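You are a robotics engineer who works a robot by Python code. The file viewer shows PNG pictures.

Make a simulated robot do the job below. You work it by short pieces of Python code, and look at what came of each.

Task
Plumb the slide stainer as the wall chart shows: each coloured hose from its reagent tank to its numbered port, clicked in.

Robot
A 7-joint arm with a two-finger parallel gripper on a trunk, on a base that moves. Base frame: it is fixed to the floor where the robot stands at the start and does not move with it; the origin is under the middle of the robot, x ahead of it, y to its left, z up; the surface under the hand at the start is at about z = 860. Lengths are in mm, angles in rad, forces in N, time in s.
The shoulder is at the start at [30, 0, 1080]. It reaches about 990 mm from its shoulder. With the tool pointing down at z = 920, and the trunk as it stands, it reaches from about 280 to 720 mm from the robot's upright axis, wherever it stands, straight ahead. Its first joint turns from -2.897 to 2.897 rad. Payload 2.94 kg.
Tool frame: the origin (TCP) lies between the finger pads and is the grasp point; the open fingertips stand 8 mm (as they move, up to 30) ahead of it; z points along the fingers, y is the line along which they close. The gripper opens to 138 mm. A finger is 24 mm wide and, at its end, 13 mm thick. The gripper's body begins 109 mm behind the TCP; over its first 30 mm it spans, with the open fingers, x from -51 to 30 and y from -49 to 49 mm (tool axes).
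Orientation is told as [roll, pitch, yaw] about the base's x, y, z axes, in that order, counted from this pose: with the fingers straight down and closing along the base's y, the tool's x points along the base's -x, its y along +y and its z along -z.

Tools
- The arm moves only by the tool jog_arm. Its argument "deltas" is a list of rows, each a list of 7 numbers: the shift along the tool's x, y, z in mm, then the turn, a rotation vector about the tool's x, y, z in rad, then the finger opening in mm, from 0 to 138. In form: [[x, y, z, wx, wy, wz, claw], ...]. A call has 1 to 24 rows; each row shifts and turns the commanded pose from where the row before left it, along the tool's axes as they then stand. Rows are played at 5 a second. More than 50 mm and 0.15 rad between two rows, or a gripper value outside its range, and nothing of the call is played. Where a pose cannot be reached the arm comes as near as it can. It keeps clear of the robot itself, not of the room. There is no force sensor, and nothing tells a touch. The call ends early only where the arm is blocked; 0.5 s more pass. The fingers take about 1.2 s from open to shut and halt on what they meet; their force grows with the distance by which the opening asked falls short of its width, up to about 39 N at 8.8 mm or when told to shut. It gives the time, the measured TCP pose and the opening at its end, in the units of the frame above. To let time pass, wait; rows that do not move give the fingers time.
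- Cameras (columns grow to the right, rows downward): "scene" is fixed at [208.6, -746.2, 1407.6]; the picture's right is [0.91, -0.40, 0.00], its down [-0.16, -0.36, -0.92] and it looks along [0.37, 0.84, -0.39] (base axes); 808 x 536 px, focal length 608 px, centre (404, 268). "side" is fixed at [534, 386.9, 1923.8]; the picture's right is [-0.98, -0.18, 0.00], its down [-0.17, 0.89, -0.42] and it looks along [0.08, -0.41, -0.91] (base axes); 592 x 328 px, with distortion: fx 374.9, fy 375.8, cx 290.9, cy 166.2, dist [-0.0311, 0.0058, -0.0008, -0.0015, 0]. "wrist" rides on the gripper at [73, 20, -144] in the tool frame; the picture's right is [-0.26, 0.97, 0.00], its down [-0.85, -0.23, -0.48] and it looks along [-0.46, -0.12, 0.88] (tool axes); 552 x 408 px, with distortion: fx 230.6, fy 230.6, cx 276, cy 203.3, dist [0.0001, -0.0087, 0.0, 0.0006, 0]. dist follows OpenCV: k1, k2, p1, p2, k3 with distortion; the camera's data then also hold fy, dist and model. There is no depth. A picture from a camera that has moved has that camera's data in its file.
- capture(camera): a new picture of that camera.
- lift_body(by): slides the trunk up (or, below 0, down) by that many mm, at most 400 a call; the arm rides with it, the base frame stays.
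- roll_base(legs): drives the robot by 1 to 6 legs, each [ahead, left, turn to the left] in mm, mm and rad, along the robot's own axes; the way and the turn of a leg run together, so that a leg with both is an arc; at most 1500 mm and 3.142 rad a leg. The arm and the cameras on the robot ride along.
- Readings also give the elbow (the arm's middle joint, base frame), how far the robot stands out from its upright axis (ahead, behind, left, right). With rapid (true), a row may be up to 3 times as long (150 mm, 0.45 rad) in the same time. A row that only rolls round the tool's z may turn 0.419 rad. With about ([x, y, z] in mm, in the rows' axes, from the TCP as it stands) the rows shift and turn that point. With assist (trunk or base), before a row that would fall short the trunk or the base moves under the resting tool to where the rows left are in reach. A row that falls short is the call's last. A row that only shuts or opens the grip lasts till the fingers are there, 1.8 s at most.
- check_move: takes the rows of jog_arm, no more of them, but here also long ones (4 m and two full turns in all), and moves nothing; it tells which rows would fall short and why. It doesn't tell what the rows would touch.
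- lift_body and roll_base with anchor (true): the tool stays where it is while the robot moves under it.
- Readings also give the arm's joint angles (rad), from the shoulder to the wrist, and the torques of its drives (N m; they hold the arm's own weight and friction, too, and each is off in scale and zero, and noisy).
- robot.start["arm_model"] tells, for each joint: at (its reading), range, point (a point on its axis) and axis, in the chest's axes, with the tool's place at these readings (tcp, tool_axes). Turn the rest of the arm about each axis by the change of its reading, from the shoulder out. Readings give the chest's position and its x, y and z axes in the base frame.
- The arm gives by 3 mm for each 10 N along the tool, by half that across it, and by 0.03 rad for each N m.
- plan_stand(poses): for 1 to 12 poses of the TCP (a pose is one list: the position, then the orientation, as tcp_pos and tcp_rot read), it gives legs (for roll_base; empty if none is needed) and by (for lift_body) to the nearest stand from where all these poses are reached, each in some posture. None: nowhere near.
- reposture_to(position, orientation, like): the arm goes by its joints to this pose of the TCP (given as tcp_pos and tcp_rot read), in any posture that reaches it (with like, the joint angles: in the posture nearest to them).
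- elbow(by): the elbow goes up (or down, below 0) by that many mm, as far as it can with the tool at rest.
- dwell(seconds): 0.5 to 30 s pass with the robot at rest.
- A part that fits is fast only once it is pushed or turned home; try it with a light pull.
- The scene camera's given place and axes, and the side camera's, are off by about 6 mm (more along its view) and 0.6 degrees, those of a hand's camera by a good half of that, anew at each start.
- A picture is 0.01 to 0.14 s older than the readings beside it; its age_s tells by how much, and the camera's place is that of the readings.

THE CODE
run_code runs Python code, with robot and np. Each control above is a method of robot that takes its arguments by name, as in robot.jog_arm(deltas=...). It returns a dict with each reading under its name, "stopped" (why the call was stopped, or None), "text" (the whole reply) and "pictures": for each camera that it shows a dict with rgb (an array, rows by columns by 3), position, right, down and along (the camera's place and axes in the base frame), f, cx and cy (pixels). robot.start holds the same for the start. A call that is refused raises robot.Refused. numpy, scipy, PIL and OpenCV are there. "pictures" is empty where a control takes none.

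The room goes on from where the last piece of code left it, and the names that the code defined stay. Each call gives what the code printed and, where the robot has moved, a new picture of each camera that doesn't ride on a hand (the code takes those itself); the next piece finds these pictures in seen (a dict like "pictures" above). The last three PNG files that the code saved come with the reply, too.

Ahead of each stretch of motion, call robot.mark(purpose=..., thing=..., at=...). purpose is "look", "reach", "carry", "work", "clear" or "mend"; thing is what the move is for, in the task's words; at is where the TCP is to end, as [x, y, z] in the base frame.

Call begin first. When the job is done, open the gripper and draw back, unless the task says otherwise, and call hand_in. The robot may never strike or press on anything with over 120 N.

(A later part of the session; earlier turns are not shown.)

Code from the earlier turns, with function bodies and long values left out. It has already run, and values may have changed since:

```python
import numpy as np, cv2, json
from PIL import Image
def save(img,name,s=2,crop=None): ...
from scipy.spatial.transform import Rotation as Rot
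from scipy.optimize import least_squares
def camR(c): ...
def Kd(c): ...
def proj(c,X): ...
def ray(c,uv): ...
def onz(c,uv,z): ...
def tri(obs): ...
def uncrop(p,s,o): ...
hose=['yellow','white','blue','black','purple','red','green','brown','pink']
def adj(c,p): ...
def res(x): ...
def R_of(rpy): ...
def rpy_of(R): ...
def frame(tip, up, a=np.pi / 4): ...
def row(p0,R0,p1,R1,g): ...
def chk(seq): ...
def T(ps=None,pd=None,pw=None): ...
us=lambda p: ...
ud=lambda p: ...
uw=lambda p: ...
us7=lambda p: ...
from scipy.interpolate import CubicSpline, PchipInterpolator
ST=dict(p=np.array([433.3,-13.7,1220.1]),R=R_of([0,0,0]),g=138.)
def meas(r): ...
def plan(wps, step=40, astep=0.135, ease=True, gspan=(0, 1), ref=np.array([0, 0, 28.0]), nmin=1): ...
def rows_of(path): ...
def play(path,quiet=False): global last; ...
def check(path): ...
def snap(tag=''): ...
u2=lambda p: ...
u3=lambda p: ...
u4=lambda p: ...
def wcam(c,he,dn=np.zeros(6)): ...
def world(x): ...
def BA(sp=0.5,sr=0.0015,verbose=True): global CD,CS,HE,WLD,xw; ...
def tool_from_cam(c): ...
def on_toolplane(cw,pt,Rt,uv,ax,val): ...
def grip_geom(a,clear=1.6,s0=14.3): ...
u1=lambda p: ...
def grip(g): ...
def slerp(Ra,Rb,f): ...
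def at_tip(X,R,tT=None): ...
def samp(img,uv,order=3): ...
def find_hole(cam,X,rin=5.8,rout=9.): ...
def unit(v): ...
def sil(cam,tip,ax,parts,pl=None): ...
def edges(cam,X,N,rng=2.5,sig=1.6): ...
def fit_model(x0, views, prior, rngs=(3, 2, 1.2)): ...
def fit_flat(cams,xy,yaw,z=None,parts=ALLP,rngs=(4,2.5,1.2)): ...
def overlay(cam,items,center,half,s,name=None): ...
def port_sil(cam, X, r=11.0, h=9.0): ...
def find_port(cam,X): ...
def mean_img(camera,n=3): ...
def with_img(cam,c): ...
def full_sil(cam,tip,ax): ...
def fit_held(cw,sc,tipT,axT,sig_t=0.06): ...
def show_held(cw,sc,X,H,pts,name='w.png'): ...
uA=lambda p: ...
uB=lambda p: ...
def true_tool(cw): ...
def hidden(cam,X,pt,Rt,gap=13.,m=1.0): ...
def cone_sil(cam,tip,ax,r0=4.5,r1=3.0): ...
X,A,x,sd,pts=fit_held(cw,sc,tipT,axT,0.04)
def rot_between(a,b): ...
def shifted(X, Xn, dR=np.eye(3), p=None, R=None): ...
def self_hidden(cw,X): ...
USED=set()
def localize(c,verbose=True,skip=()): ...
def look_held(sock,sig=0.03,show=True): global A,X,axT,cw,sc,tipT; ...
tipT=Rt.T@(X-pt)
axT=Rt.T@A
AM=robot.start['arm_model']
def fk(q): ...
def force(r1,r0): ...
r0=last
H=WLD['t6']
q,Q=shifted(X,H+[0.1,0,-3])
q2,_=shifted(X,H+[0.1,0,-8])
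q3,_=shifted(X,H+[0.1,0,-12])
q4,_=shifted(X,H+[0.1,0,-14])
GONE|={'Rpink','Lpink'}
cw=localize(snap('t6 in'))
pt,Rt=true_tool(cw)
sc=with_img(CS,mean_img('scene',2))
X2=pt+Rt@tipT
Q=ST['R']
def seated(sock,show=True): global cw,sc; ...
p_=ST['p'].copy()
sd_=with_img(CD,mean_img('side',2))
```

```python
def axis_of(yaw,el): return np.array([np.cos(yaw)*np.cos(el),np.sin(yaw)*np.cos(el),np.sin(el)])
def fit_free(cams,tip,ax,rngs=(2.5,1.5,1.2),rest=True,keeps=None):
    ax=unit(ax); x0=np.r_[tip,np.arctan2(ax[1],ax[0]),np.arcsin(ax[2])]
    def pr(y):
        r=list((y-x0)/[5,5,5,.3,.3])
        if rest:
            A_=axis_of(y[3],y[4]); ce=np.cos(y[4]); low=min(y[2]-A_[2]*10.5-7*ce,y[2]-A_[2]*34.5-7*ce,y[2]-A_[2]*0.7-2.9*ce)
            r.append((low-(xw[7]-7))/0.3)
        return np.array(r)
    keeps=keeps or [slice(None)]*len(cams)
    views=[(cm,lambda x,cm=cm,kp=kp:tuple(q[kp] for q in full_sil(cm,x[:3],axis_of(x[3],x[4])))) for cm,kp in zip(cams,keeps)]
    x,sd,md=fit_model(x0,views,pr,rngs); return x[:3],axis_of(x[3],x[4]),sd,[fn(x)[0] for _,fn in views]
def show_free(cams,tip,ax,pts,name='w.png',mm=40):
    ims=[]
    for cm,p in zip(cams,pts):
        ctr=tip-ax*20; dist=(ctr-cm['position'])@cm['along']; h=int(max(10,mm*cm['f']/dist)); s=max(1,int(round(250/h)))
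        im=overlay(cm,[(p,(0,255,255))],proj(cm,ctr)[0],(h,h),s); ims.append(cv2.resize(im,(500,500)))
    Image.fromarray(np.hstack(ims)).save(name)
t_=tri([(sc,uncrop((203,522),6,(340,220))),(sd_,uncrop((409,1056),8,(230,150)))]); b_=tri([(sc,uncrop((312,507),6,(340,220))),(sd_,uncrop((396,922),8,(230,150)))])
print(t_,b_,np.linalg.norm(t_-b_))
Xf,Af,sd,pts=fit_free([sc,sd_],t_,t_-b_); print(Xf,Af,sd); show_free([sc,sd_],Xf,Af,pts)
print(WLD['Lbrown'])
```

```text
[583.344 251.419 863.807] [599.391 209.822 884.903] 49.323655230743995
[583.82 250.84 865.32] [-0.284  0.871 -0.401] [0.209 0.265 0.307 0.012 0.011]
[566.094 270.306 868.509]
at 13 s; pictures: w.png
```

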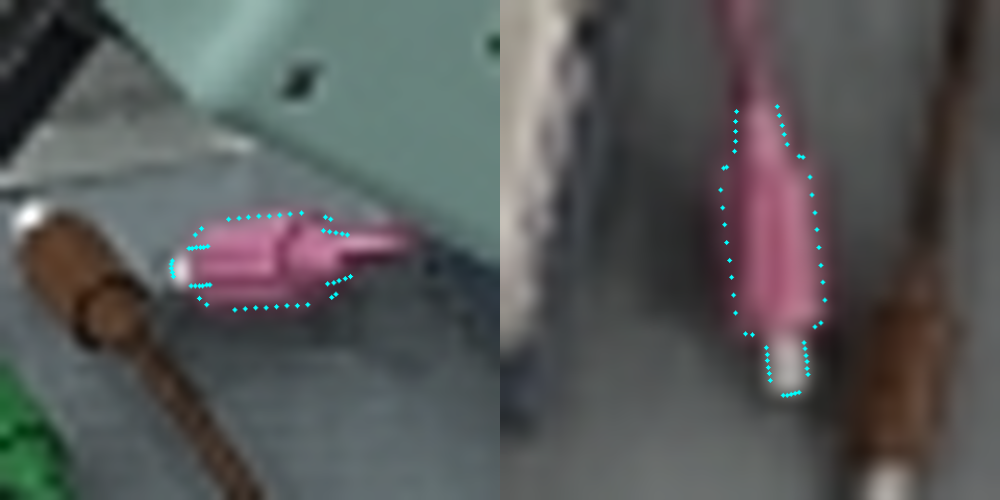

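```python
from scipy.spatial import cKDTree
def dens(Pts,n=200):
    Pts=np.array(Pts,float); s=np.r_[0,np.cumsum(np.linalg.norm(np.diff(Pts,axis=0),axis=1))]; return CubicSpline(s,Pts)(np.linspace(0,s[-1],n))
ws=dens([uncrop(p,2,(0,0)) for p in [(705,548),(750,560),(800,548),(845,515),(880,470),(915,405),(960,340),(1000,265),(1055,180),(1100,70)]])
ss=[uncrop(p,6,(340,220)) for p in [(827,510),(831,430),(828,350),(812,280),(785,225),(745,187),(705,174),(665,188),(620,228),(580,275),(540,310)]]
for u in ss:
    v=ray(sc,u)[0]; Xs=sc['position']+v*np.arange(850,1200,.5)[:,None]; d,_=cKDTree(ws).query(proj(cw,Xs)); 
    ds_=dens([uncrop(p,8,(230,150)) for p in [(355,200),(345,160),(320,185),(298,270),(298,400),(315,550),(345,710),(380,850),(396,922)]]); d2,_=cKDTree(ds_).query(proj(sd_,Xs))
    j=(d+d2).argmin(); print(Xs[j].round(0),d[j].round(1),d2[j].round(1))
for u in ws[100::20]:
    v=ray(cw,u)[0]; Xs=cw['position']+v*np.arange(100,400,.5)[:,None]; d2,_=cKDTree(ds_).query(proj(sd_,Xs)); print(Xs[d2.argmin()].round(0))
```

```text
[653. -14. 979.] 91.6 0.2
[665.   7. 990.] 66.9 0.1
[ 663.    7. 1013.] 41.9 0.5
[ 664.   18. 1029.] 18.4 1.3
[ 660.   27. 1041.] 0.4 0.7
[ 657.   43. 1046.] 0.5 0.1
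[ 654.   59. 1044.] 0.3 0.1
[ 651.   76. 1035.] 0.8 0.1
[ 649.   97. 1015.] 0.0 1.4
[642. 108. 998.] 1.7 0.2
[637. 122. 982.] 2.2 0.1
[639. 117. 990.]
[634. 130. 974.]
[629. 142. 957.]
[624. 154. 944.]
[618. 165. 930.]
at 13 s; pictures: none, as the robot has not moved
```

```python
TZ=xw[7]-7
def hand_boxes(g):
    B=[((-42,-49,-195),(31,49,-107)),((-53,-23,-178),(-42,23,-122)),((62,2,-180),(103,42,-138)),((30,5,-185),(70,30,-165)),((-42,-45,-315),(42,45,-195))]
    for s in (1,-1):
        for (x_,y0,y1,z0,z1) in ((12,g/2,g/2+12,-2,27.5),(14,g/2,g/2+22,-58,-2),(13,g/2+7,g/2+27,-75,-58),(13,min(g/2+13,22),max(g/2+31,42),-92,-75),(13,25,47,-107,-92)):
            B.append(((-x_,min(s*y0,s*y1),z0),(x_,max(s*y0,s*y1),z1)))
    return np.array(B,float)
def box_dist(Pp,B):
    c=(B[:,0]+B[:,1])/2; h=(B[:,1]-B[:,0])/2; q=np.abs(Pp[:,None]-c)-h
    return np.linalg.norm(np.maximum(q,0),axis=2)+np.minimum(q.max(2),0)
STAT=np.array([((344,-228,700),(900,292,TZ)),((618,-198,TZ),(684,264,880)),((625.5,-191,TZ),(675,256,935)),((702,-208,TZ),(754,274,956)),((753,-208,TZ),(900,270,1040)),((900,-900,0),(1000,900,2000))]+[((634,WLD['t%d'%k][1]-16,930),(667,WLD['t%d'%k][1]+16,948)) for k in range(1,10)],float)
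SN=['table','rack','tanks','ledge','machine','wall']+['cap%d'%k for k in range(1,10)]
def hand_pts(g):
    B=hand_boxes(g); f=np.array([[i,j,k] for i in (0,.5,1) for j in (0,.5,1) for k in (0,.33,.67,1)])
    return (B[:,None,0]+(B[:,1]-B[:,0])[:,None]*f[None]).reshape(-1,3)
HOSES={}
def clear(path,held=None,skip=(),verbose=True):
    out=[]; prev=(ST['p'],ST['R'],ST['g']); 
    for q,Q,g in path:
        best={}
        for f in (.5,1):
            p_=prev[0]+(q-prev[0])*f; R_=slerp(prev[1],Q,f); g_=max(g,13)
            Hp=p_+hand_pts(g_)@R_.T
            if held is not None: Hp=np.r_[Hp,[p_+R_@held]]
            d=box_dist(Hp,STAT).min(0); j=d.argmin(); best['s']=min(best.get('s',(1e9,'')),(round(d[j]),SN[j]))
            for k,v in HOSES.items():
                if k in skip: continue
                D=box_dist((v-p_)@R_,hand_boxes(g_)); best['h']=min(best.get('h',(1e9,'')),(round(D.min()-2.5),k+':%d'%D.min(0).argmin()))
        prev=(q,Q,g); out.append(best)
    if verbose:
        print(' static:',' '.join('%d%s'%(b['s'][0],'('+b['s'][1]+')' if b['s'][0]<12 else '') for b in out))
        if 'h' in out[0]: print(' hoses:',' '.join('%d%s'%(b['h'][0],'('+b['h'][1]+')' if b['h'][0]<10 else '') for b in out))
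    return out
def grasp_pose(tip,ax,a,lean=0.,g=24,hmax=11.5,s0=14.3,tclear=1.2):
    ax=unit(ax); side=unit(np.cross([0,0,1],ax)); up=np.cross(ax,side)
    if side[0]>0: side=-side        # side points toward the robot
    up=np.cos(lean)*up+np.sin(lean)*side; R=frame(ax,up,a)
    t=np.array([np.sin(a),0,np.cos(a)]);u=np.array([np.cos(a),0,-np.sin(a)])
    cor=np.array([[x_,y_,27.6] for x_ in(-12,12) for y_ in(-g/2-5,g/2+5)])
    for h in np.arange(hmax,0,-.1):
        tT=(np.array([12,0,26.8])@t+s0)*t+(np.array([-12,0,26.8])@u+h)*u; p=tip-R@tT
        if (p+cor@R.T)[:,2].min()>TZ+tclear: break
    return p,R,tT,t,h
HOSES['pink']=dens([WLD['t6']+[0,0,34],(652,-16,1005),(657,5,1030),(659,27,1043),(657,43,1046),(654,59,1044),(651,76,1035),(647,97,1015),(637,122,982),(629,142,957),(618,165,930),Xf-Af*44],60)
pg,Rg,tT,aT,h=grasp_pose(Xf,Af,np.radians(48),np.radians(7)); print(pg,h,Rg[:,2])
OFF=np.array([0.7,-0.3,0.7])
p_=ST['p'].copy(); Q=ST['R'].copy()
pre=pg-Rg[:,2]*38+[0,0,8]-OFF
def fp(Xp,R): return np.array(Xp,float)-R@np.array([0,0,28.])
R2=slerp(Q,Rg,.55)
rel=[(p_+[-0.3,0,-3],Q,27)]
sv=dict(ST); ST['p'],ST['g']=rel[0][0],27
path=plan([(rel[0][0]+[-32,0,20],slerp(Q,Rg,.03),27),(fp([572,95,1000],R2),R2,26),(pre+[-8,-8,30],slerp(Rg,Q,.05),25),(pre,Rg,25)]); ST.update(sv)
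clear(rel+path); check(rel+path); clear([(pre,Rg,25),(pg,Rg,25)])
```

```text
[591.589 220.595 896.764] 11.5 [-0.012  0.33  -0.944]
 static: 3(cap6) 10(cap6) 31 49 59 67 71 74 74 71 63 52 38 25 10(tanks) 6(tanks)
 hoses: 13 14 27 42 51 62 58 52 47 44 43 43 43 39 26 19
16 every row is in reach
 static: 0(cap4) -4(tanks)
 hoses: 6(pink:6) 10
at 13 s; pictures: scene, side
```

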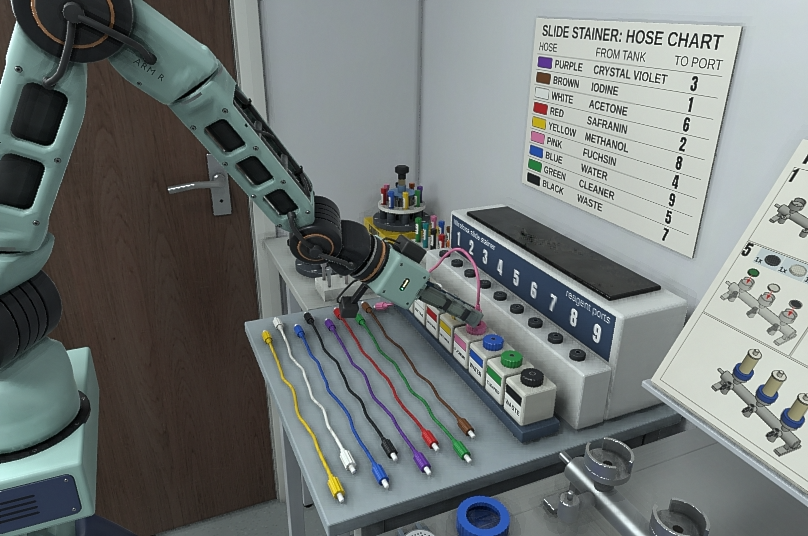

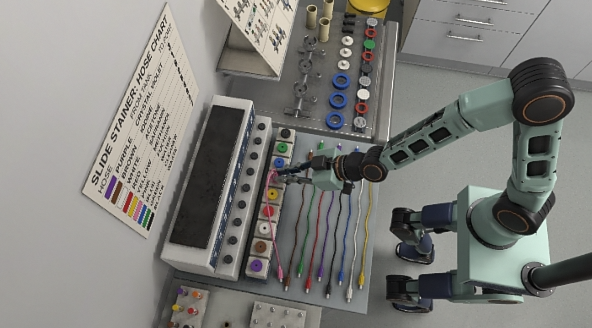

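```python
def lying(h):
    a_,b_=WLD['R'+h],WLD['L'+h]; line=np.linspace(a_+[0,44,-2],b_-[0,44,2],50)
    pl=[e+s*np.array([0,d,0])+o for e,s in((a_,1),(b_,-1)) for d in(12,22,33) for o in([0,0,4.5],[4.5,0,0],[-4.5,0,0])]
    return np.r_[line,pl,[a_,b_]]
for h_ in hose[:-1]: HOSES[h_]=lying(h_)
for ln in (12,16,20):
    pg,Rg,tT,aT,h=grasp_pose(Xf,Af,np.radians(48),np.radians(ln),g=23); sv=dict(ST); ST.update(p=pg,R=Rg); print(ln,h); clear([(pg,Rg,23)]); ST.update(sv)
pg,Rg,tT,aT,h=grasp_pose(Xf,Af,np.radians(48),np.radians(16),g=23)
pre=pg-Rg[:,2]*35+[0,0,6]-OFF; R2=slerp(Q,Rg,.55)
path=plan([(p_+[-32,0,17],slerp(Q,Rg,.03),27),(fp([572,105,985],R2),R2,26),(pre+[-8,-8,25],slerp(Rg,Q,.05),24),(pre,Rg,23)])
path=[(p_,Q,27)]+[(q,R_,max(g,27) if i<3 else g) for i,(q,R_,g) in enumerate(path)]
clear(path)
robot.mark(purpose='clear',thing='pink plug in the fuchsin tank',at=list(path[2][0])); 
```

```text
12 11.5
 static: -1(tanks)
 hoses: 0(brown:10)
16 11.5
 static: 0(rack)
 hoses: -1(brown:10)
20 11.100000000000001
 static: -1(table)
 hoses: -1(brown:10)
 static: 6(cap6) 12 32 48 55 60 63 64 63 58 49 38 25 15 7(tanks)
 hoses: 12 13 27 42 52 65 54 47 43 42 41 40 35 23 16
at 13 s; pictures: none, as the robot has not moved
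```

```python
pg,Rg,tT,aT,h=grasp_pose(Xf,Af,np.radians(48),np.radians(14.5),g=22,hmax=9.5)
pre=pg-Rg[:,2]*32+[0,0,6]-OFF; R2=slerp(Q,Rg,.55)
grip(27)
robot.mark(purpose='reach',thing='pink hose, port end',at=list(pg))
path=plan([(p_+[-32,0,17],slerp(Q,Rg,.03),27),(fp([572,105,985],R2),R2,26),(pre+[-8,-8,25],slerp(Rg,Q,.05),23),(pre,Rg,22)])
play(path)
GONE|={'Lbrown'}
cw=localize(snap('pinkL pre')); sc=with_img(CS,mean_img('scene',2)); sd_=with_img(CD,mean_img('side',2))
pt,Rt=true_tool(cw); print(pt-ST['p'])
def vis_keep(cm,tip,ax,pt,Rt,g): return ~hidden(cm,full_sil(cm,tip,ax)[0],pt,Rt,g,1.5)
Xg,Ag,sd,pts=fit_free([cw,sc],Xf,Af,keeps=[vis_keep(k,Xf,Af,pt,Rt,22) for k in (cw,sc)]); print(Xg,Ag,sd); show_free([cw,sc],Xg,Ag,pts)
save(cw['rgb'],'w2.png',2)
```

```text
t 13.9 n 1 tcp [621.4 -18.8 981.4] err [-1.5 -1.3  1.6] [ 0.002 -0.002  0.002] gap 26.4 stop None chest 1080.4
t 18.4 n 14 tcp [583.  207.3 932.2] err [-2.8 -1.6 -0.9] [ 0.003  0.    -0.005] gap 22.3 stop None chest 1080.8
loc t1:0.3 p1:0.1 Lwhite:0.5 Lblue:0.6 Lblack:0.4 Lpurple:2.2 Lred:0.4 Lgreen:0.7 [-0.355  1.621  0.047 -0.001  0.006  0.002]
[-1.044  1.178  0.684]
[583.392 250.688 865.694] [-0.282  0.863 -0.42 ] [0.12  0.122 0.345 0.005 0.012]
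at 18 s; pictures: scene, side, w.png, w2.png
```

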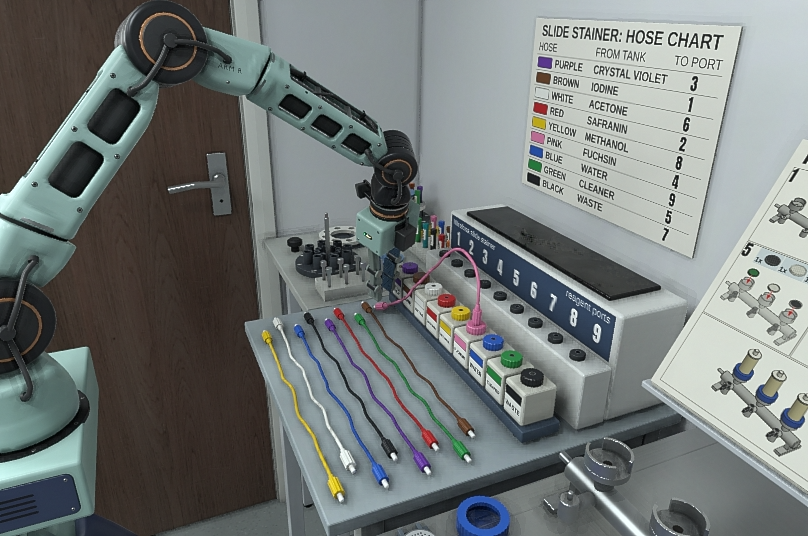

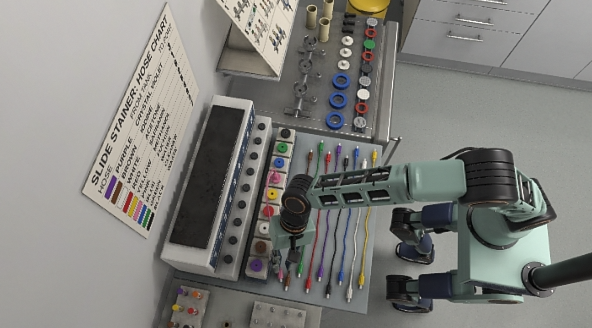

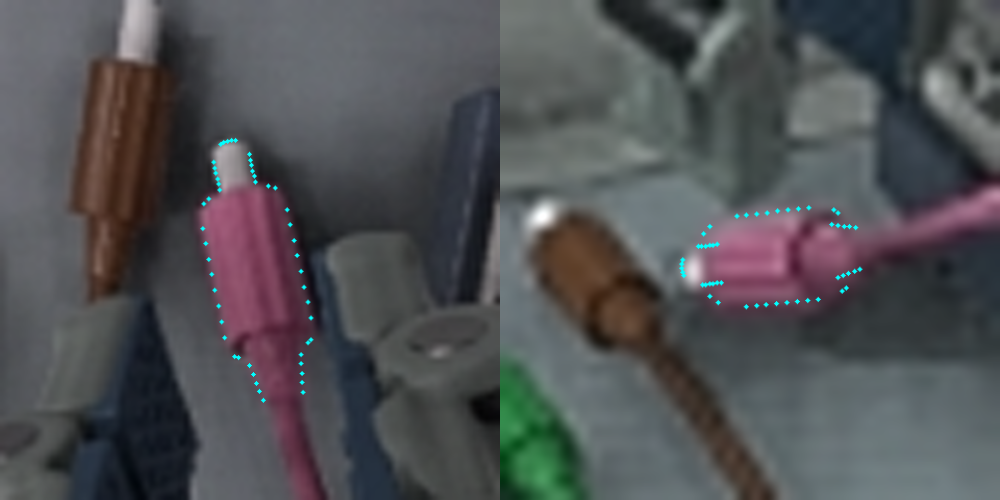

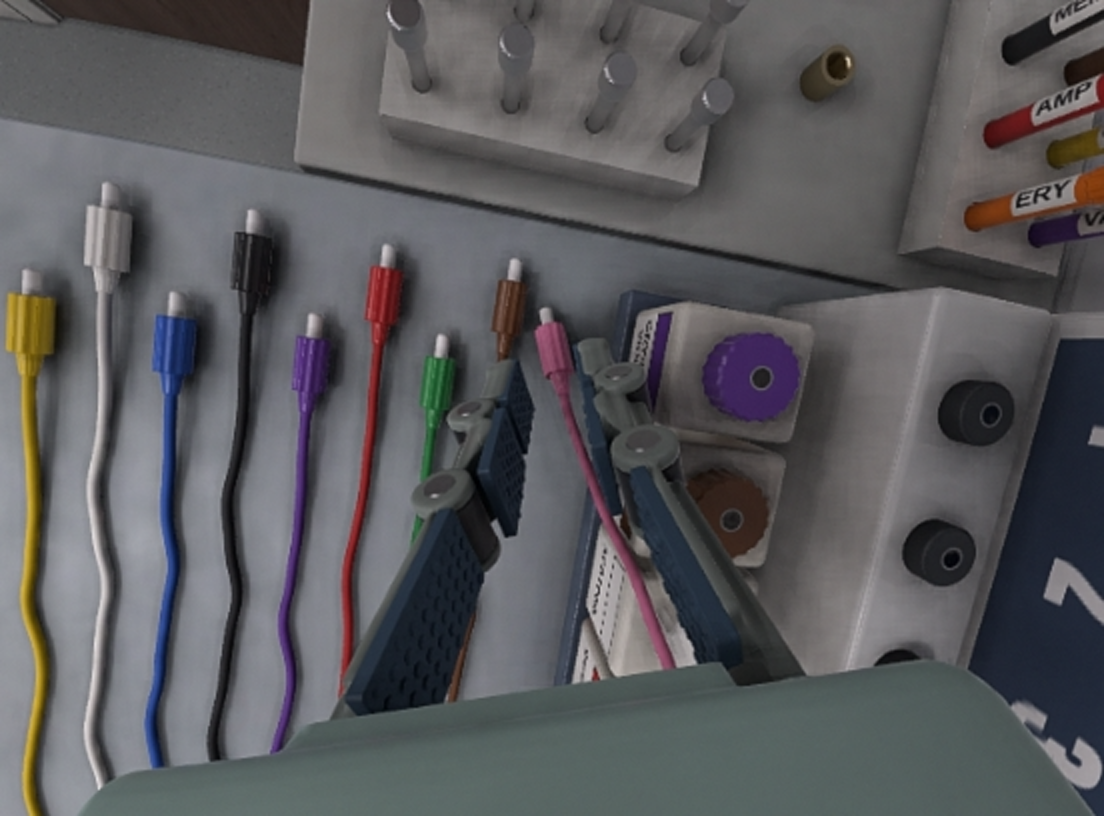

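```python
def cmd_for(p,R,pt,Rt,w=0.6):
    # command that should bring the true tool to (p,R), given the present offsets
    dR=Rot.from_matrix(ST['R']@Rt.T).as_rotvec()*w
    return p-(w*(pt-ST['p'])+(1-w)*OFF),Rot.from_rotvec(dR).as_matrix()@R
Xf,Af=Xg,unit(Ag+Af)
pg,Rg,tT,aT,h=grasp_pose(Xf,Af,np.radians(48),np.radians(14.5),g=22,hmax=9.5)
q,Q=cmd_for(pg,Rg,pt,Rt)
path=plan([(q,Q,22)],step=17); clear(path); play(path); grip(0)
cw=localize(snap('pinkL held')); pt,Rt=true_tool(cw); print(pt-pg)
tipT=Rt.T@(Xf-pt); axT=Rt.T@Af; print(tipT,axT,tT,aT)
tipT[1]=0; axT[1]=0; axT=unit(axT)
sc=with_img(CS,mean_img('scene',2))
X,A,x,sd,pts=fit_held(cw,None,tipT,axT,0.03); print(x,sd); show_held(cw,sc,X,X,[pts[0],full_sil(sc,X,A)[0]])
```

```text
static: 4(tanks) 3(tanks) 2(rack) 1(rack)
 hoses: 13 9(pink:10) 4(brown:10) 1(brown:10)
t 19.7 n 4 tcp [586.9 217.4 898.8] err [-1.8 -2.6  0.6] [ 0.002  0.001 -0.007] gap 22.3 stop None chest 1080.8
t 20.4 n 1 tcp [586.9 217.4 898.7] err [-1.8 -2.6  0.5] [ 0.002  0.001 -0.007] gap 13.7 stop None chest 1080.8
loc t1:0.1 Lblue:0.6 Lblack:0.6 Lpurple:0.2 Lred:0.2 Lgreen:0.5 [-0.468  2.141  0.454 -0.002  0.002  0.006]
[-0.021 -0.968  1.064]
[18.809  0.201 42.552] [0.744 0.001 0.668] [18.238  0.    41.243] [0.743 0.    0.669]
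[ 0.771  0.005 -0.453 -0.035 -0.016] [0.307 0.139 0.907 0.023 0.005]
at 20 s; pictures: scene, side, w.png
```

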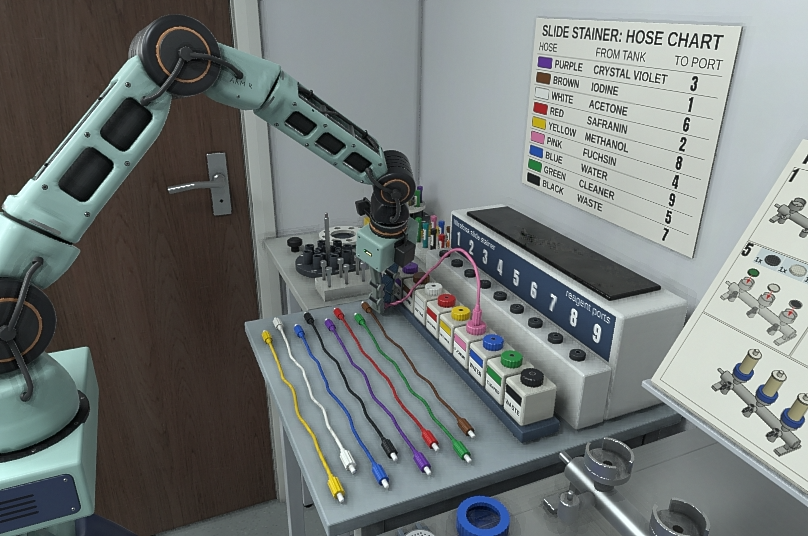

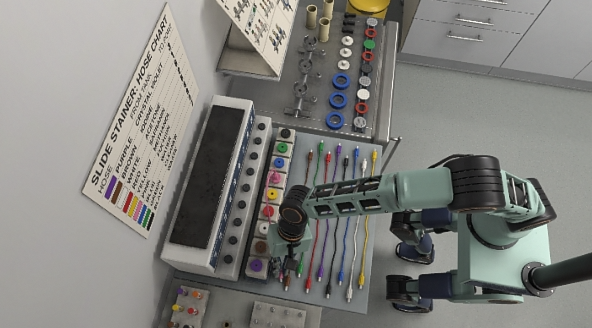

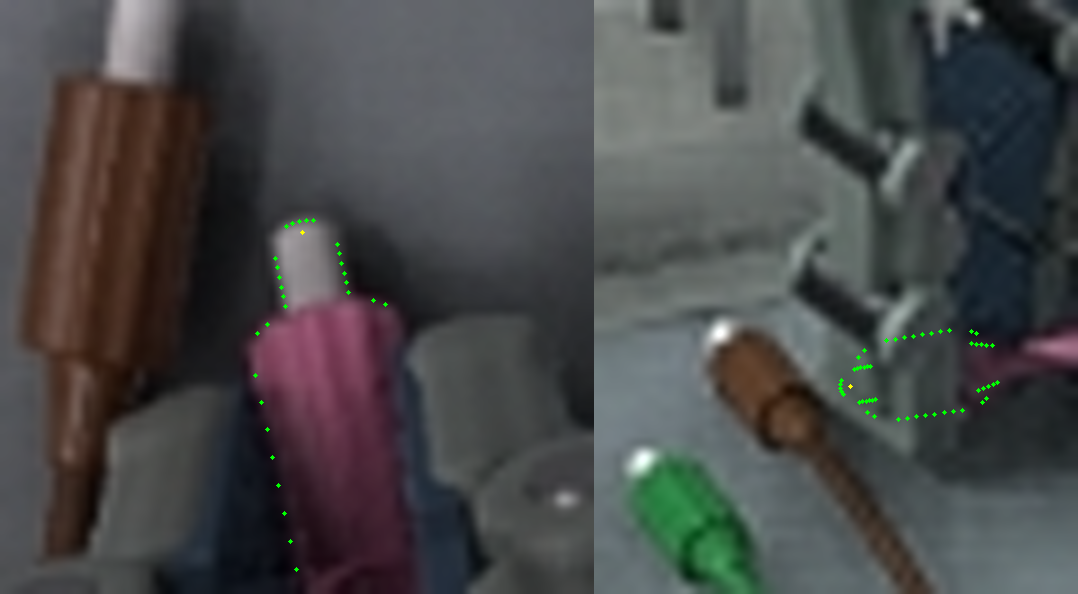

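```python
def ins_R(yaw=0.):
    # insertion pose for the held plug; yaw turns the hand about the upright from the robot's side
    return frame([0,0,-1],[-np.cos(yaw),-np.sin(yaw),0],np.arctan2(axT[0],axT[2]))
tipT=tipT+axT*0.5
Rg=ST['R'].copy(); Ri=ins_R(); H=WLD['p4']; X0=ST['p']+Rg@tipT
pi_=at_tip(H+[0,0,6],Ri)-OFF
R1=slerp(Rg,Ri,.05);R2=slerp(Rg,Ri,.55);R3=slerp(Rg,Ri,.95)
path=plan([(at_tip(X0+[-8,-12,50],R1),R1,0),(at_tip([625,170,1000],R2),R2,0),(at_tip(H+[-12,6,32],R3),R3,0),(pi_,Ri,0)])
clear(path,held=tipT,skip=['pink']); 
robot.mark(purpose='carry',thing='pink hose to port 4',at=list(pi_-[0,0,17]))
play(path)
pt,Rt=look_held('p4',0.04); save(cw['rgb'],'w2.png',2)
```

```text
static: 7(tanks) 13 20 30 44 51 53 52 51 50 45 37 24 14
 hoses: 8(brown:10) 34 64 87 109 126 140 149 154 162 173 185 174 159
t 23.7 n 14 tcp [ 702.5   80.3 1013.7] err [-1.2 -2.9  1.2] [ 0.001 -0.001 -0.002] gap 13.7 stop None chest 1080.8
loc p1:0.3 p2:0.0 t3:0.1 p3:0.1 t4:0.2 p4:0.1 t5:0.1 p5:0.2 p6:0.1 t7:0.3 p7:0.1 p8:0.2 p9:0.2 Rbrown:0.1 [ 0.313  0.882 -1.278 -0.003 -0.003 -0.003]
p4 tip-hole [ 0.6  -1.62  6.72] axis [ 0.057 -0.005 -0.998] slip [-0.24 -0.01  0.71 -0.05 -0.  ] sd [0.58 0.02] tool-cmd [ 0.4 -1.6  1.1]
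at 24 s; pictures: scene, side, w.png, w2.png
```

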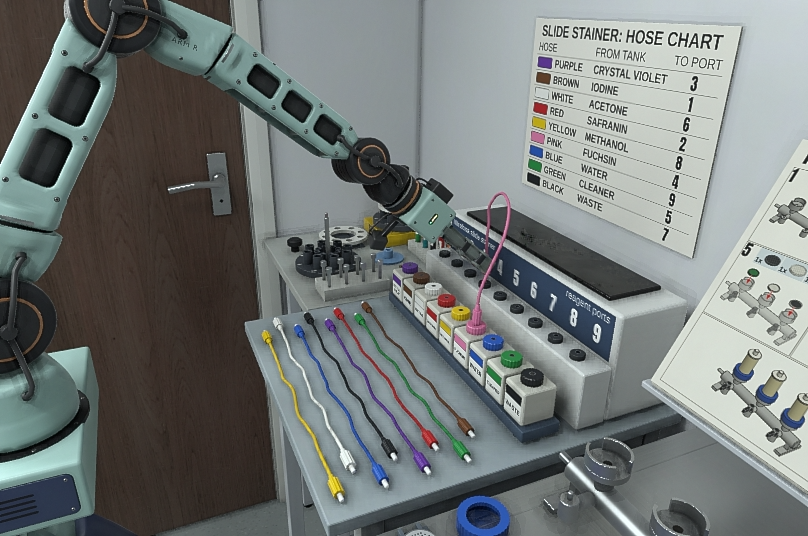

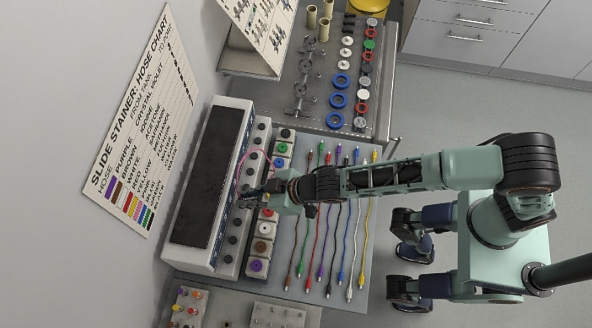

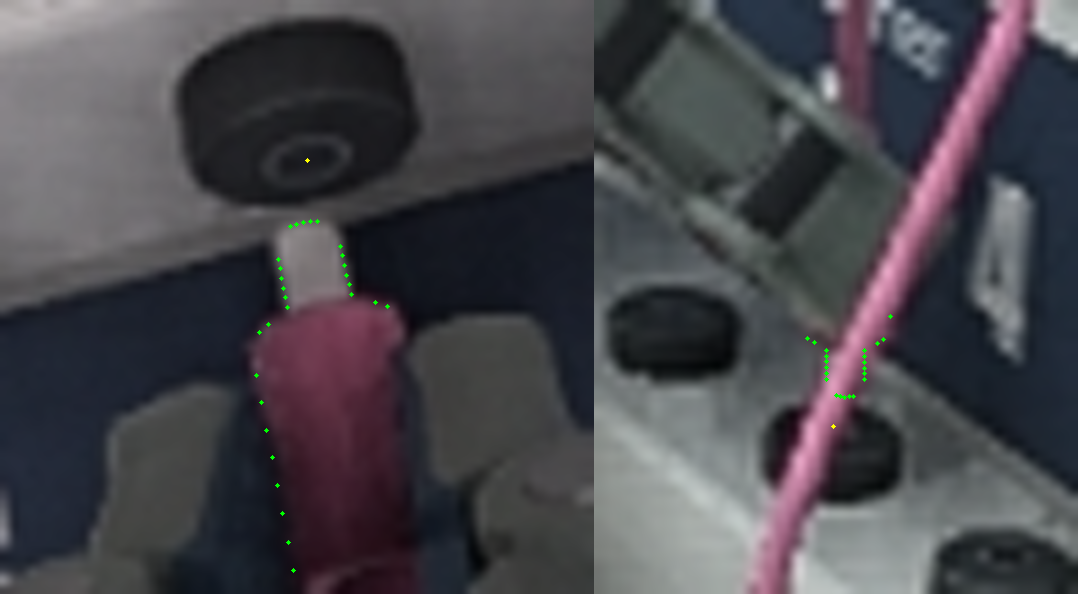

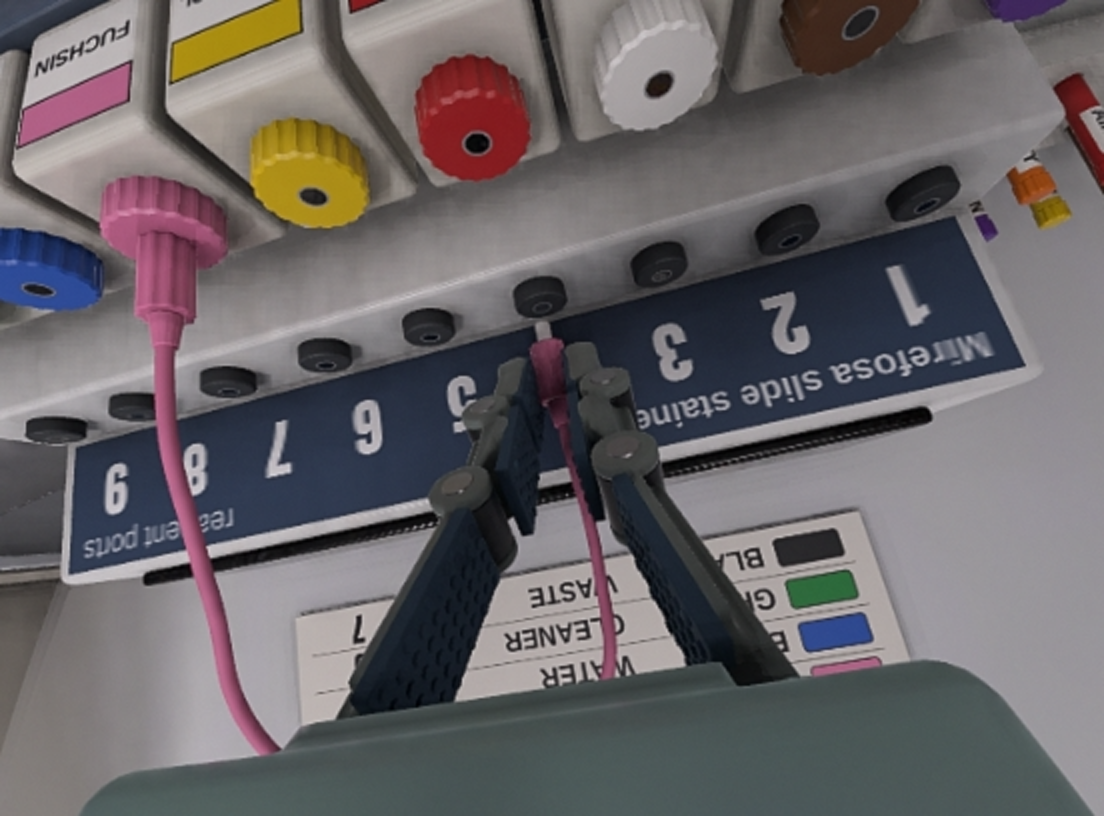

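```python
X1=pt+Rt@tipT; A1=Rt@axT; print(X1-H,A1)
Xw,Aw,x,sd,pts=fit_held(cw,None,tipT,axT,0.02); print(Xw-H,Aw,x,sd)
im=overlay(sc,[(full_sil(sc,X1,A1)[0],(0,255,0)),([X1-A1*s for s in (45,49,53,57,61,65)],(255,255,0))],proj(sc,X1+[0,0,25])[0],(18,28),16,'w.png')
```

```text
[-0.157 -1.543  6.443] [ 0.004 -0.003 -1.   ]
[ 1.298 -1.721  6.482] [ 0.063 -0.005 -0.998] [ 0.016 -0.125  0.197 -0.059 -0.002] [0.275 0.126 0.752 0.022 0.005]
at 24 s; pictures: w.png
```

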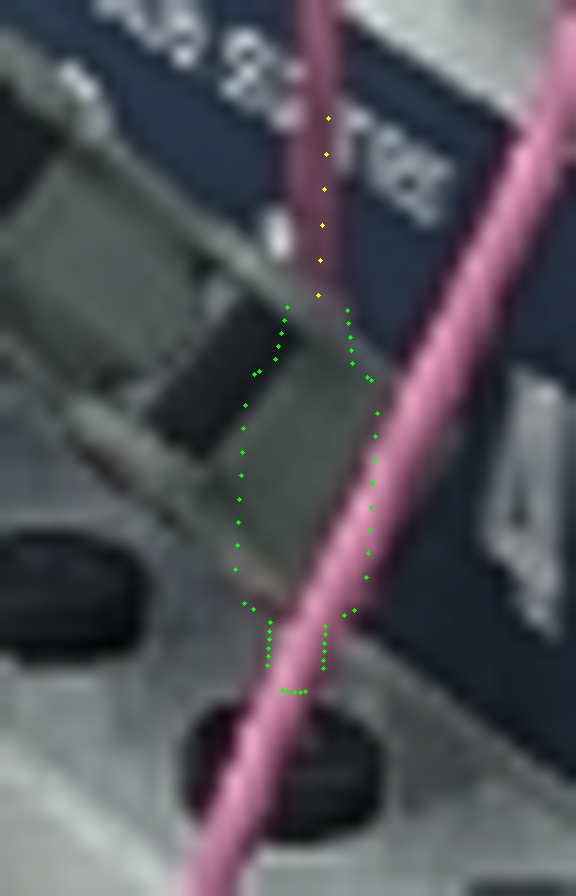

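```python
def press(sock,X,A,depth=21.5,fix=1.0):
    global r0
    H=WLD[sock]; r0=last; dR=Rot.from_rotvec(Rot.from_matrix(rot_between(unit(A),np.array([0,0,-1.]))).as_rotvec()*fix).as_matrix()
    z0=(X-H)[2]; zs=[min(z0-1.5,max(2.5,z0-5)),-1.,-7,-13,-18.5,-depth]
    path=[]
    for z in zs:
        q,Q=shifted(X,H+[-0.15+min(0,z+6)*0.03,0,z],dR); path.append((q,Q,0))
    robot.mark(purpose='work',thing='press the %s plug home in %s'%(CUR,sockname(sock)),at=list(path[-1][0]+[0,0,10]))
    play(path); print('force',force(last,r0)[0]); USED.add(sock)
    return seated(sock)
TN=['crystal violet','iodine','acetone','safranin','methanol','fuchsin','water','cleaner','waste']
def sockname(s): return 'port '+s[1] if s[0]=='p' else 'the %s tank'%TN[int(s[1])-1]
def pull(sock,up=14.5,show=False):
    p_=ST['p'].copy(); Q=ST['R']
    robot.mark(purpose='work',thing='light pull on the %s plug in %s'%(CUR,sockname(sock)),at=list(p_+[0,0,10]))
    play([(p_+[0.3,0,up*.55],Q,0),(p_+[0.5,0,up],Q,0)]); print('force',force(last,r0)[0])
    return seated(sock,show)
CUR='pink'
X=H+[0.5,-1.6,6.5]; A=unit([0.02,-0.004,-1]); tipT=Rt.T@(X-pt); axT=Rt.T@A
e=press('p4',X,A)
```

```text
t 25.2 n 6 tcp [701.7  82.2 995.4] err [-1.8 -2.4 10.5] [-0.005 -0.023 -0.004] gap 13.7 stop None chest 1080.6
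force [-0.9 -2.3 14.9]
p4 tip by tool [  0.1  -0.1 -11. ] tool-cmd [ 0.6 -1.4 11.4]
at 25 s; pictures: scene, side, w.png
```

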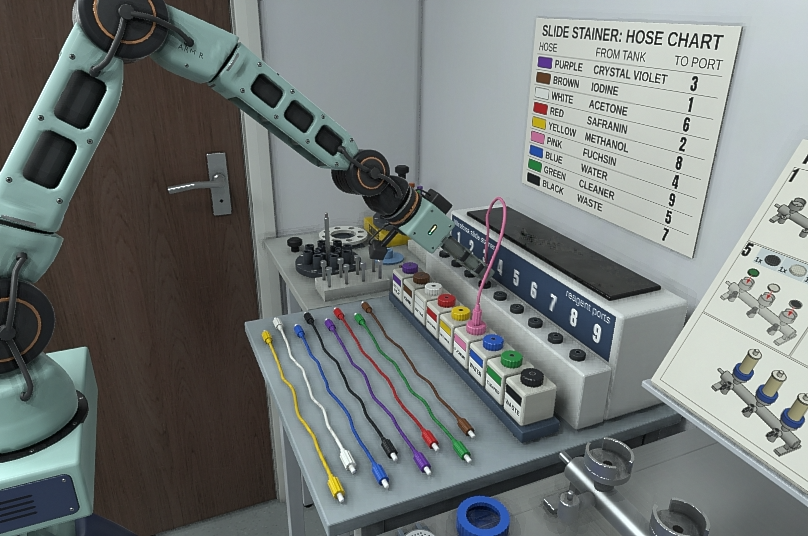

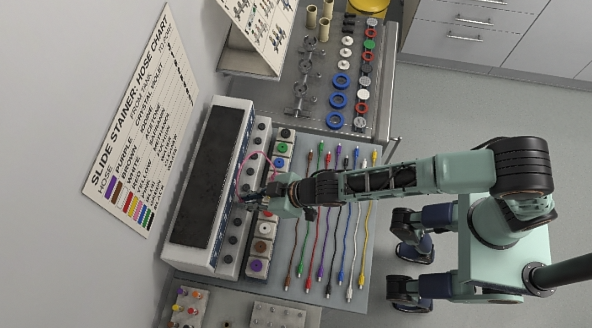

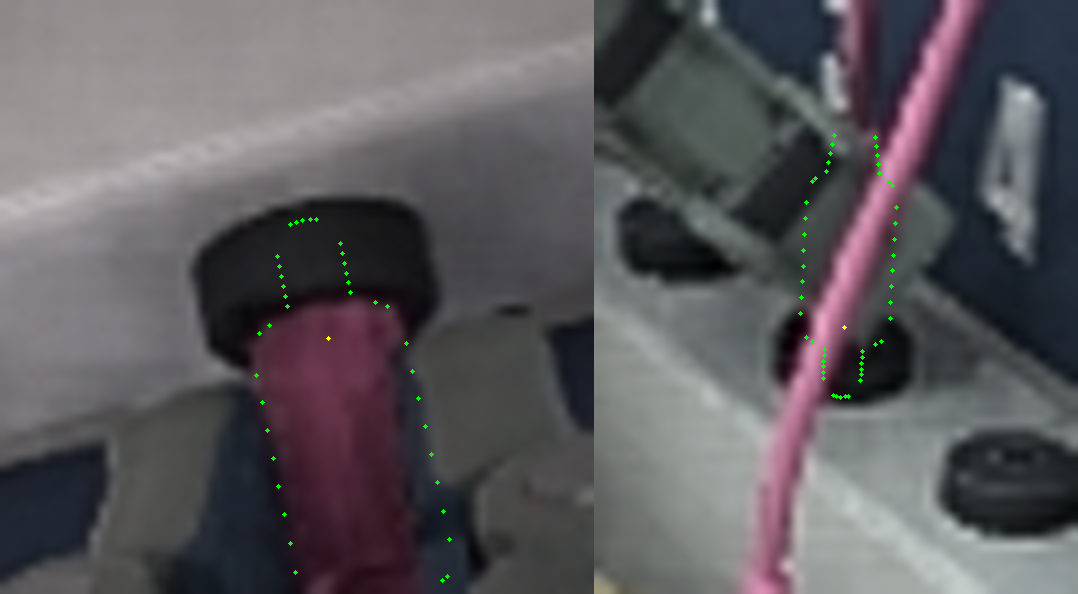

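```python
pull('p4')
sc=with_img(CS,mean_img('scene',2)); sd_=with_img(CD,mean_img('side',2))
save(sc['rgb'],'s.png',6,(430,180,560,350)); save(sd_['rgb'],'d.png',6,(190,0,330,230))
```

```text
t 25.9 n 2 tcp [702.8  82.6 995.5] err [-1.2 -2.  -3.9] [-0.009  0.005 -0.005] gap 13.7 stop None chest 1080.2
force [ 0.2 -1.7 -5.8]
p4 tip by tool [ -0.   -0.1 -11. ] tool-cmd [ 1.  -1.2 -2.7]
at 26 s; pictures: scene, side, s.png, d.png
```

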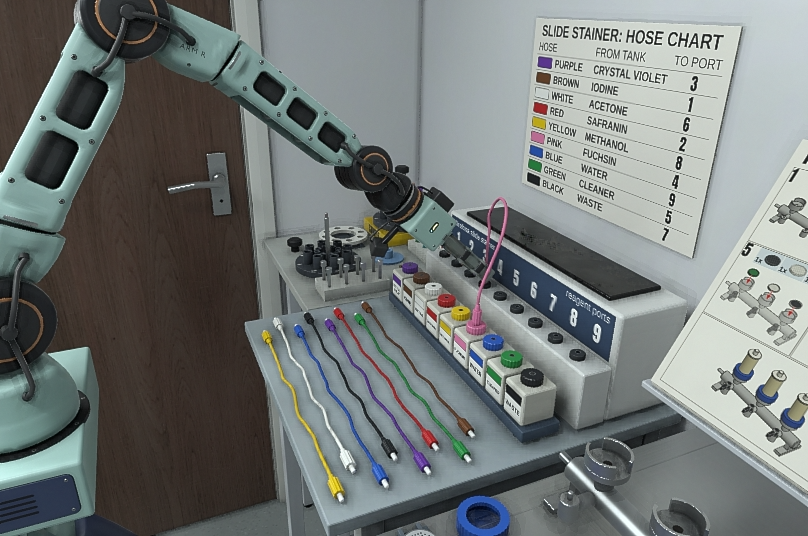

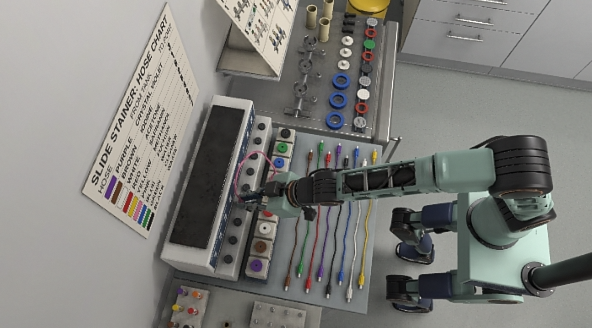

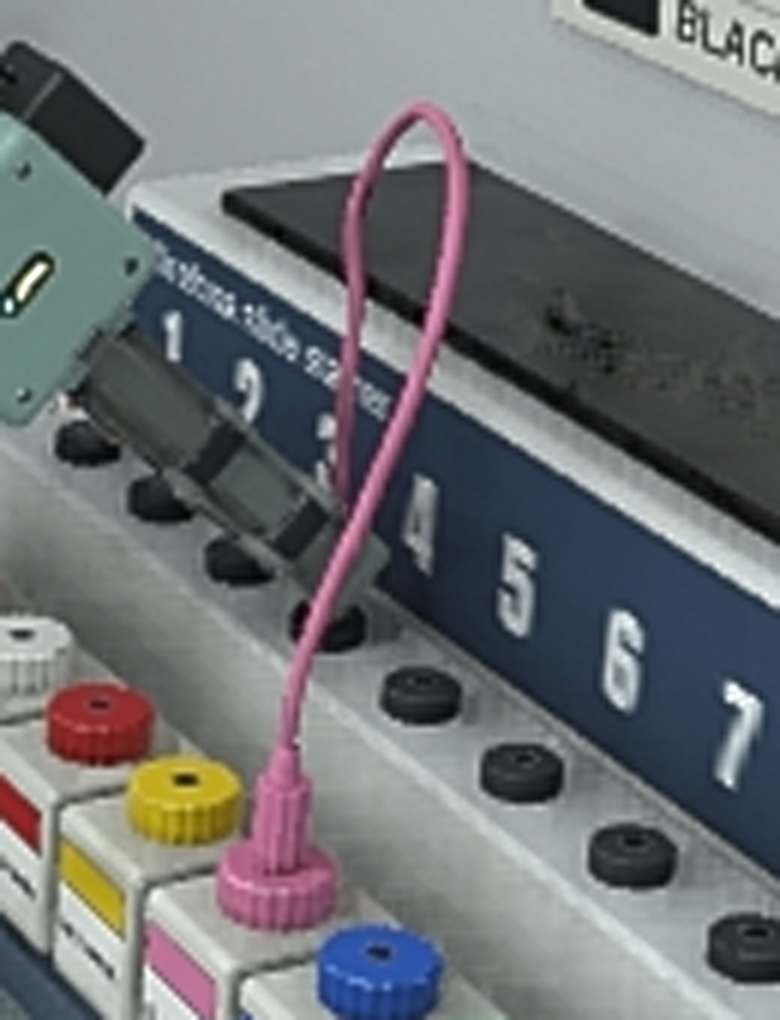

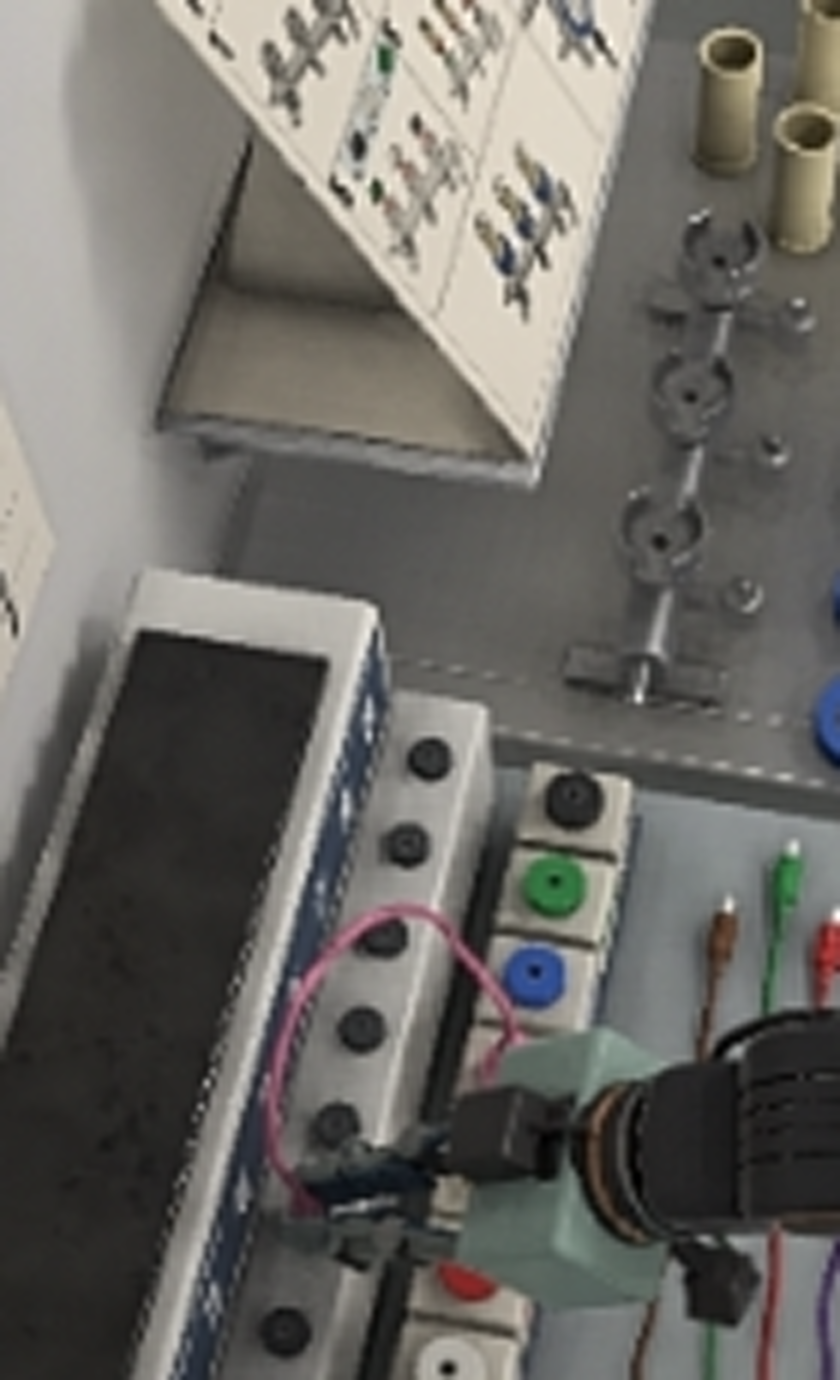

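```python
def arch0(t,p,n=25,L=345.):
    a_=WLD[t]+[0,0,34];b_=WLD[p]+[0,0,34]; best=None
    for hh in np.arange(100,260,2.):
        u=np.linspace(0,1,200)[:,None]; c_=(1-u)**3*a_+3*u*(1-u)**2*(a_+[0,0,hh])+3*u*u*(1-u)*(b_+[0,0,hh])+u**3*b_
        l=np.linalg.norm(np.diff(c_,axis=0),axis=1).sum()
        if best is None or abs(l-L)<best[0]: best=(abs(l-L),c_)
    return dens(best[1],n)
def fit_curve(C0,views,L=345.,fix_end=True,t0=(0,0,1.),t1=(0,0,1.)):
    # views: (cam, pixel points on the hose)
    n=len(C0); t0=np.array(t0);t1=np.array(t1)
    def mk(x): return np.r_[[C0[0]],x.reshape(-1,3),[C0[-1]]]
    def f(x):
        C=mk(x); D=CubicSpline(np.arange(n),C)(np.linspace(0,n-1,400)); r=[]
        for cm,uv in views:
            q=proj(cm,D); d,j=cKDTree(q).query(uv); j=np.clip(j,1,398); tg=q[j+1]-q[j-1]; tg/=np.linalg.norm(tg,axis=1)[:,None]+1e-9
            e=uv-q[j]; r.append((e[:,0]*tg[:,1]-e[:,1]*tg[:,0])/0.7); r.append((e*tg).sum(1)/1.5)
        sg=np.linalg.norm(np.diff(C,axis=0),axis=1); r.append((sg-L/(n-1))/1.0)
        Ce=np.r_[[C[0]-t0*L/(n-1)],C,[C[-1]-t1*L/(n-1)]]; r.append(np.diff(Ce,2,axis=0).ravel()/5.); r.append(np.diff(Ce,3,axis=0).ravel()/4.)
        return np.concatenate(r)
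    s=least_squares(f,C0[1:-1].ravel(),loss='soft_l1',max_nfev=60); return mk(s.x)
v1=np.array([uncrop(p,6,(430,180)) for p in [(290,720),(305,660),(345,560),(390,450),(430,350),(452,260),(458,180),(445,125),(422,106),(385,145),(355,200),(353,260),(350,350),(343,480)]])
v2=np.array([uncrop(p,6,(190,0)) for p in [(512,1030),(490,985),(455,940),(410,911),(360,922),(315,970),(285,1035),(273,1100),(280,1170)]])
Cp=fit_curve(arch0('t6','p4',13),[(sc,v1),(sd_,v2)]); print(Cp.round(0)); HOSES['pink']=dens(Cp,60)
print('easel corner',tri([(sc,(645,383)),(sd_,uncrop((533,480),6,(190,0)))]), 'edge',tri([(sc,(804,141)),(sd_,uncrop((235,85),6,(190,0)))]))
e0=tri([(sc,(655,379)),(sd_,uncrop((530,460),6,(190,0)))]); print(e0)
for uv in [(400,300),(250,125),(160,5)]:
    v=ray(sd_,uncrop(uv,6,(190,0)))[0]; print(sd_['position']+v*(e0[1]-sd_['position'][1])/v[1])
print('base',onz(sd_,uncrop((160,420),6,(190,0)),e0[2]))
```

```text
[[ 650.  -17.  982.]
 [ 655.  -19. 1011.]
 [ 663.  -22. 1038.]
 [ 674.  -22. 1065.]
 [ 686.  -17. 1091.]
 [ 699.   -4. 1113.]
 [ 710.   19. 1126.]
 [ 718.   46. 1125.]
 [ 723.   69. 1109.]
 [ 725.   83. 1084.]
 [ 726.   86. 1056.]
 [ 726.   85. 1027.]
 [ 724.   83.  998.]]
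easel corner [ 697.81  -309.847 1008.302] edge [ 825.957 -316.128 1261.149]
[ 701.67  -317.023 1016.424]
[ 758.806 -317.023 1116.954]
[ 817.087 -317.023 1212.658]
[ 846.541 -317.023 1271.202]
base [[ 889.648 -305.556 1016.424]]
at 26 s; pictures: none, as the robot has not moved
```

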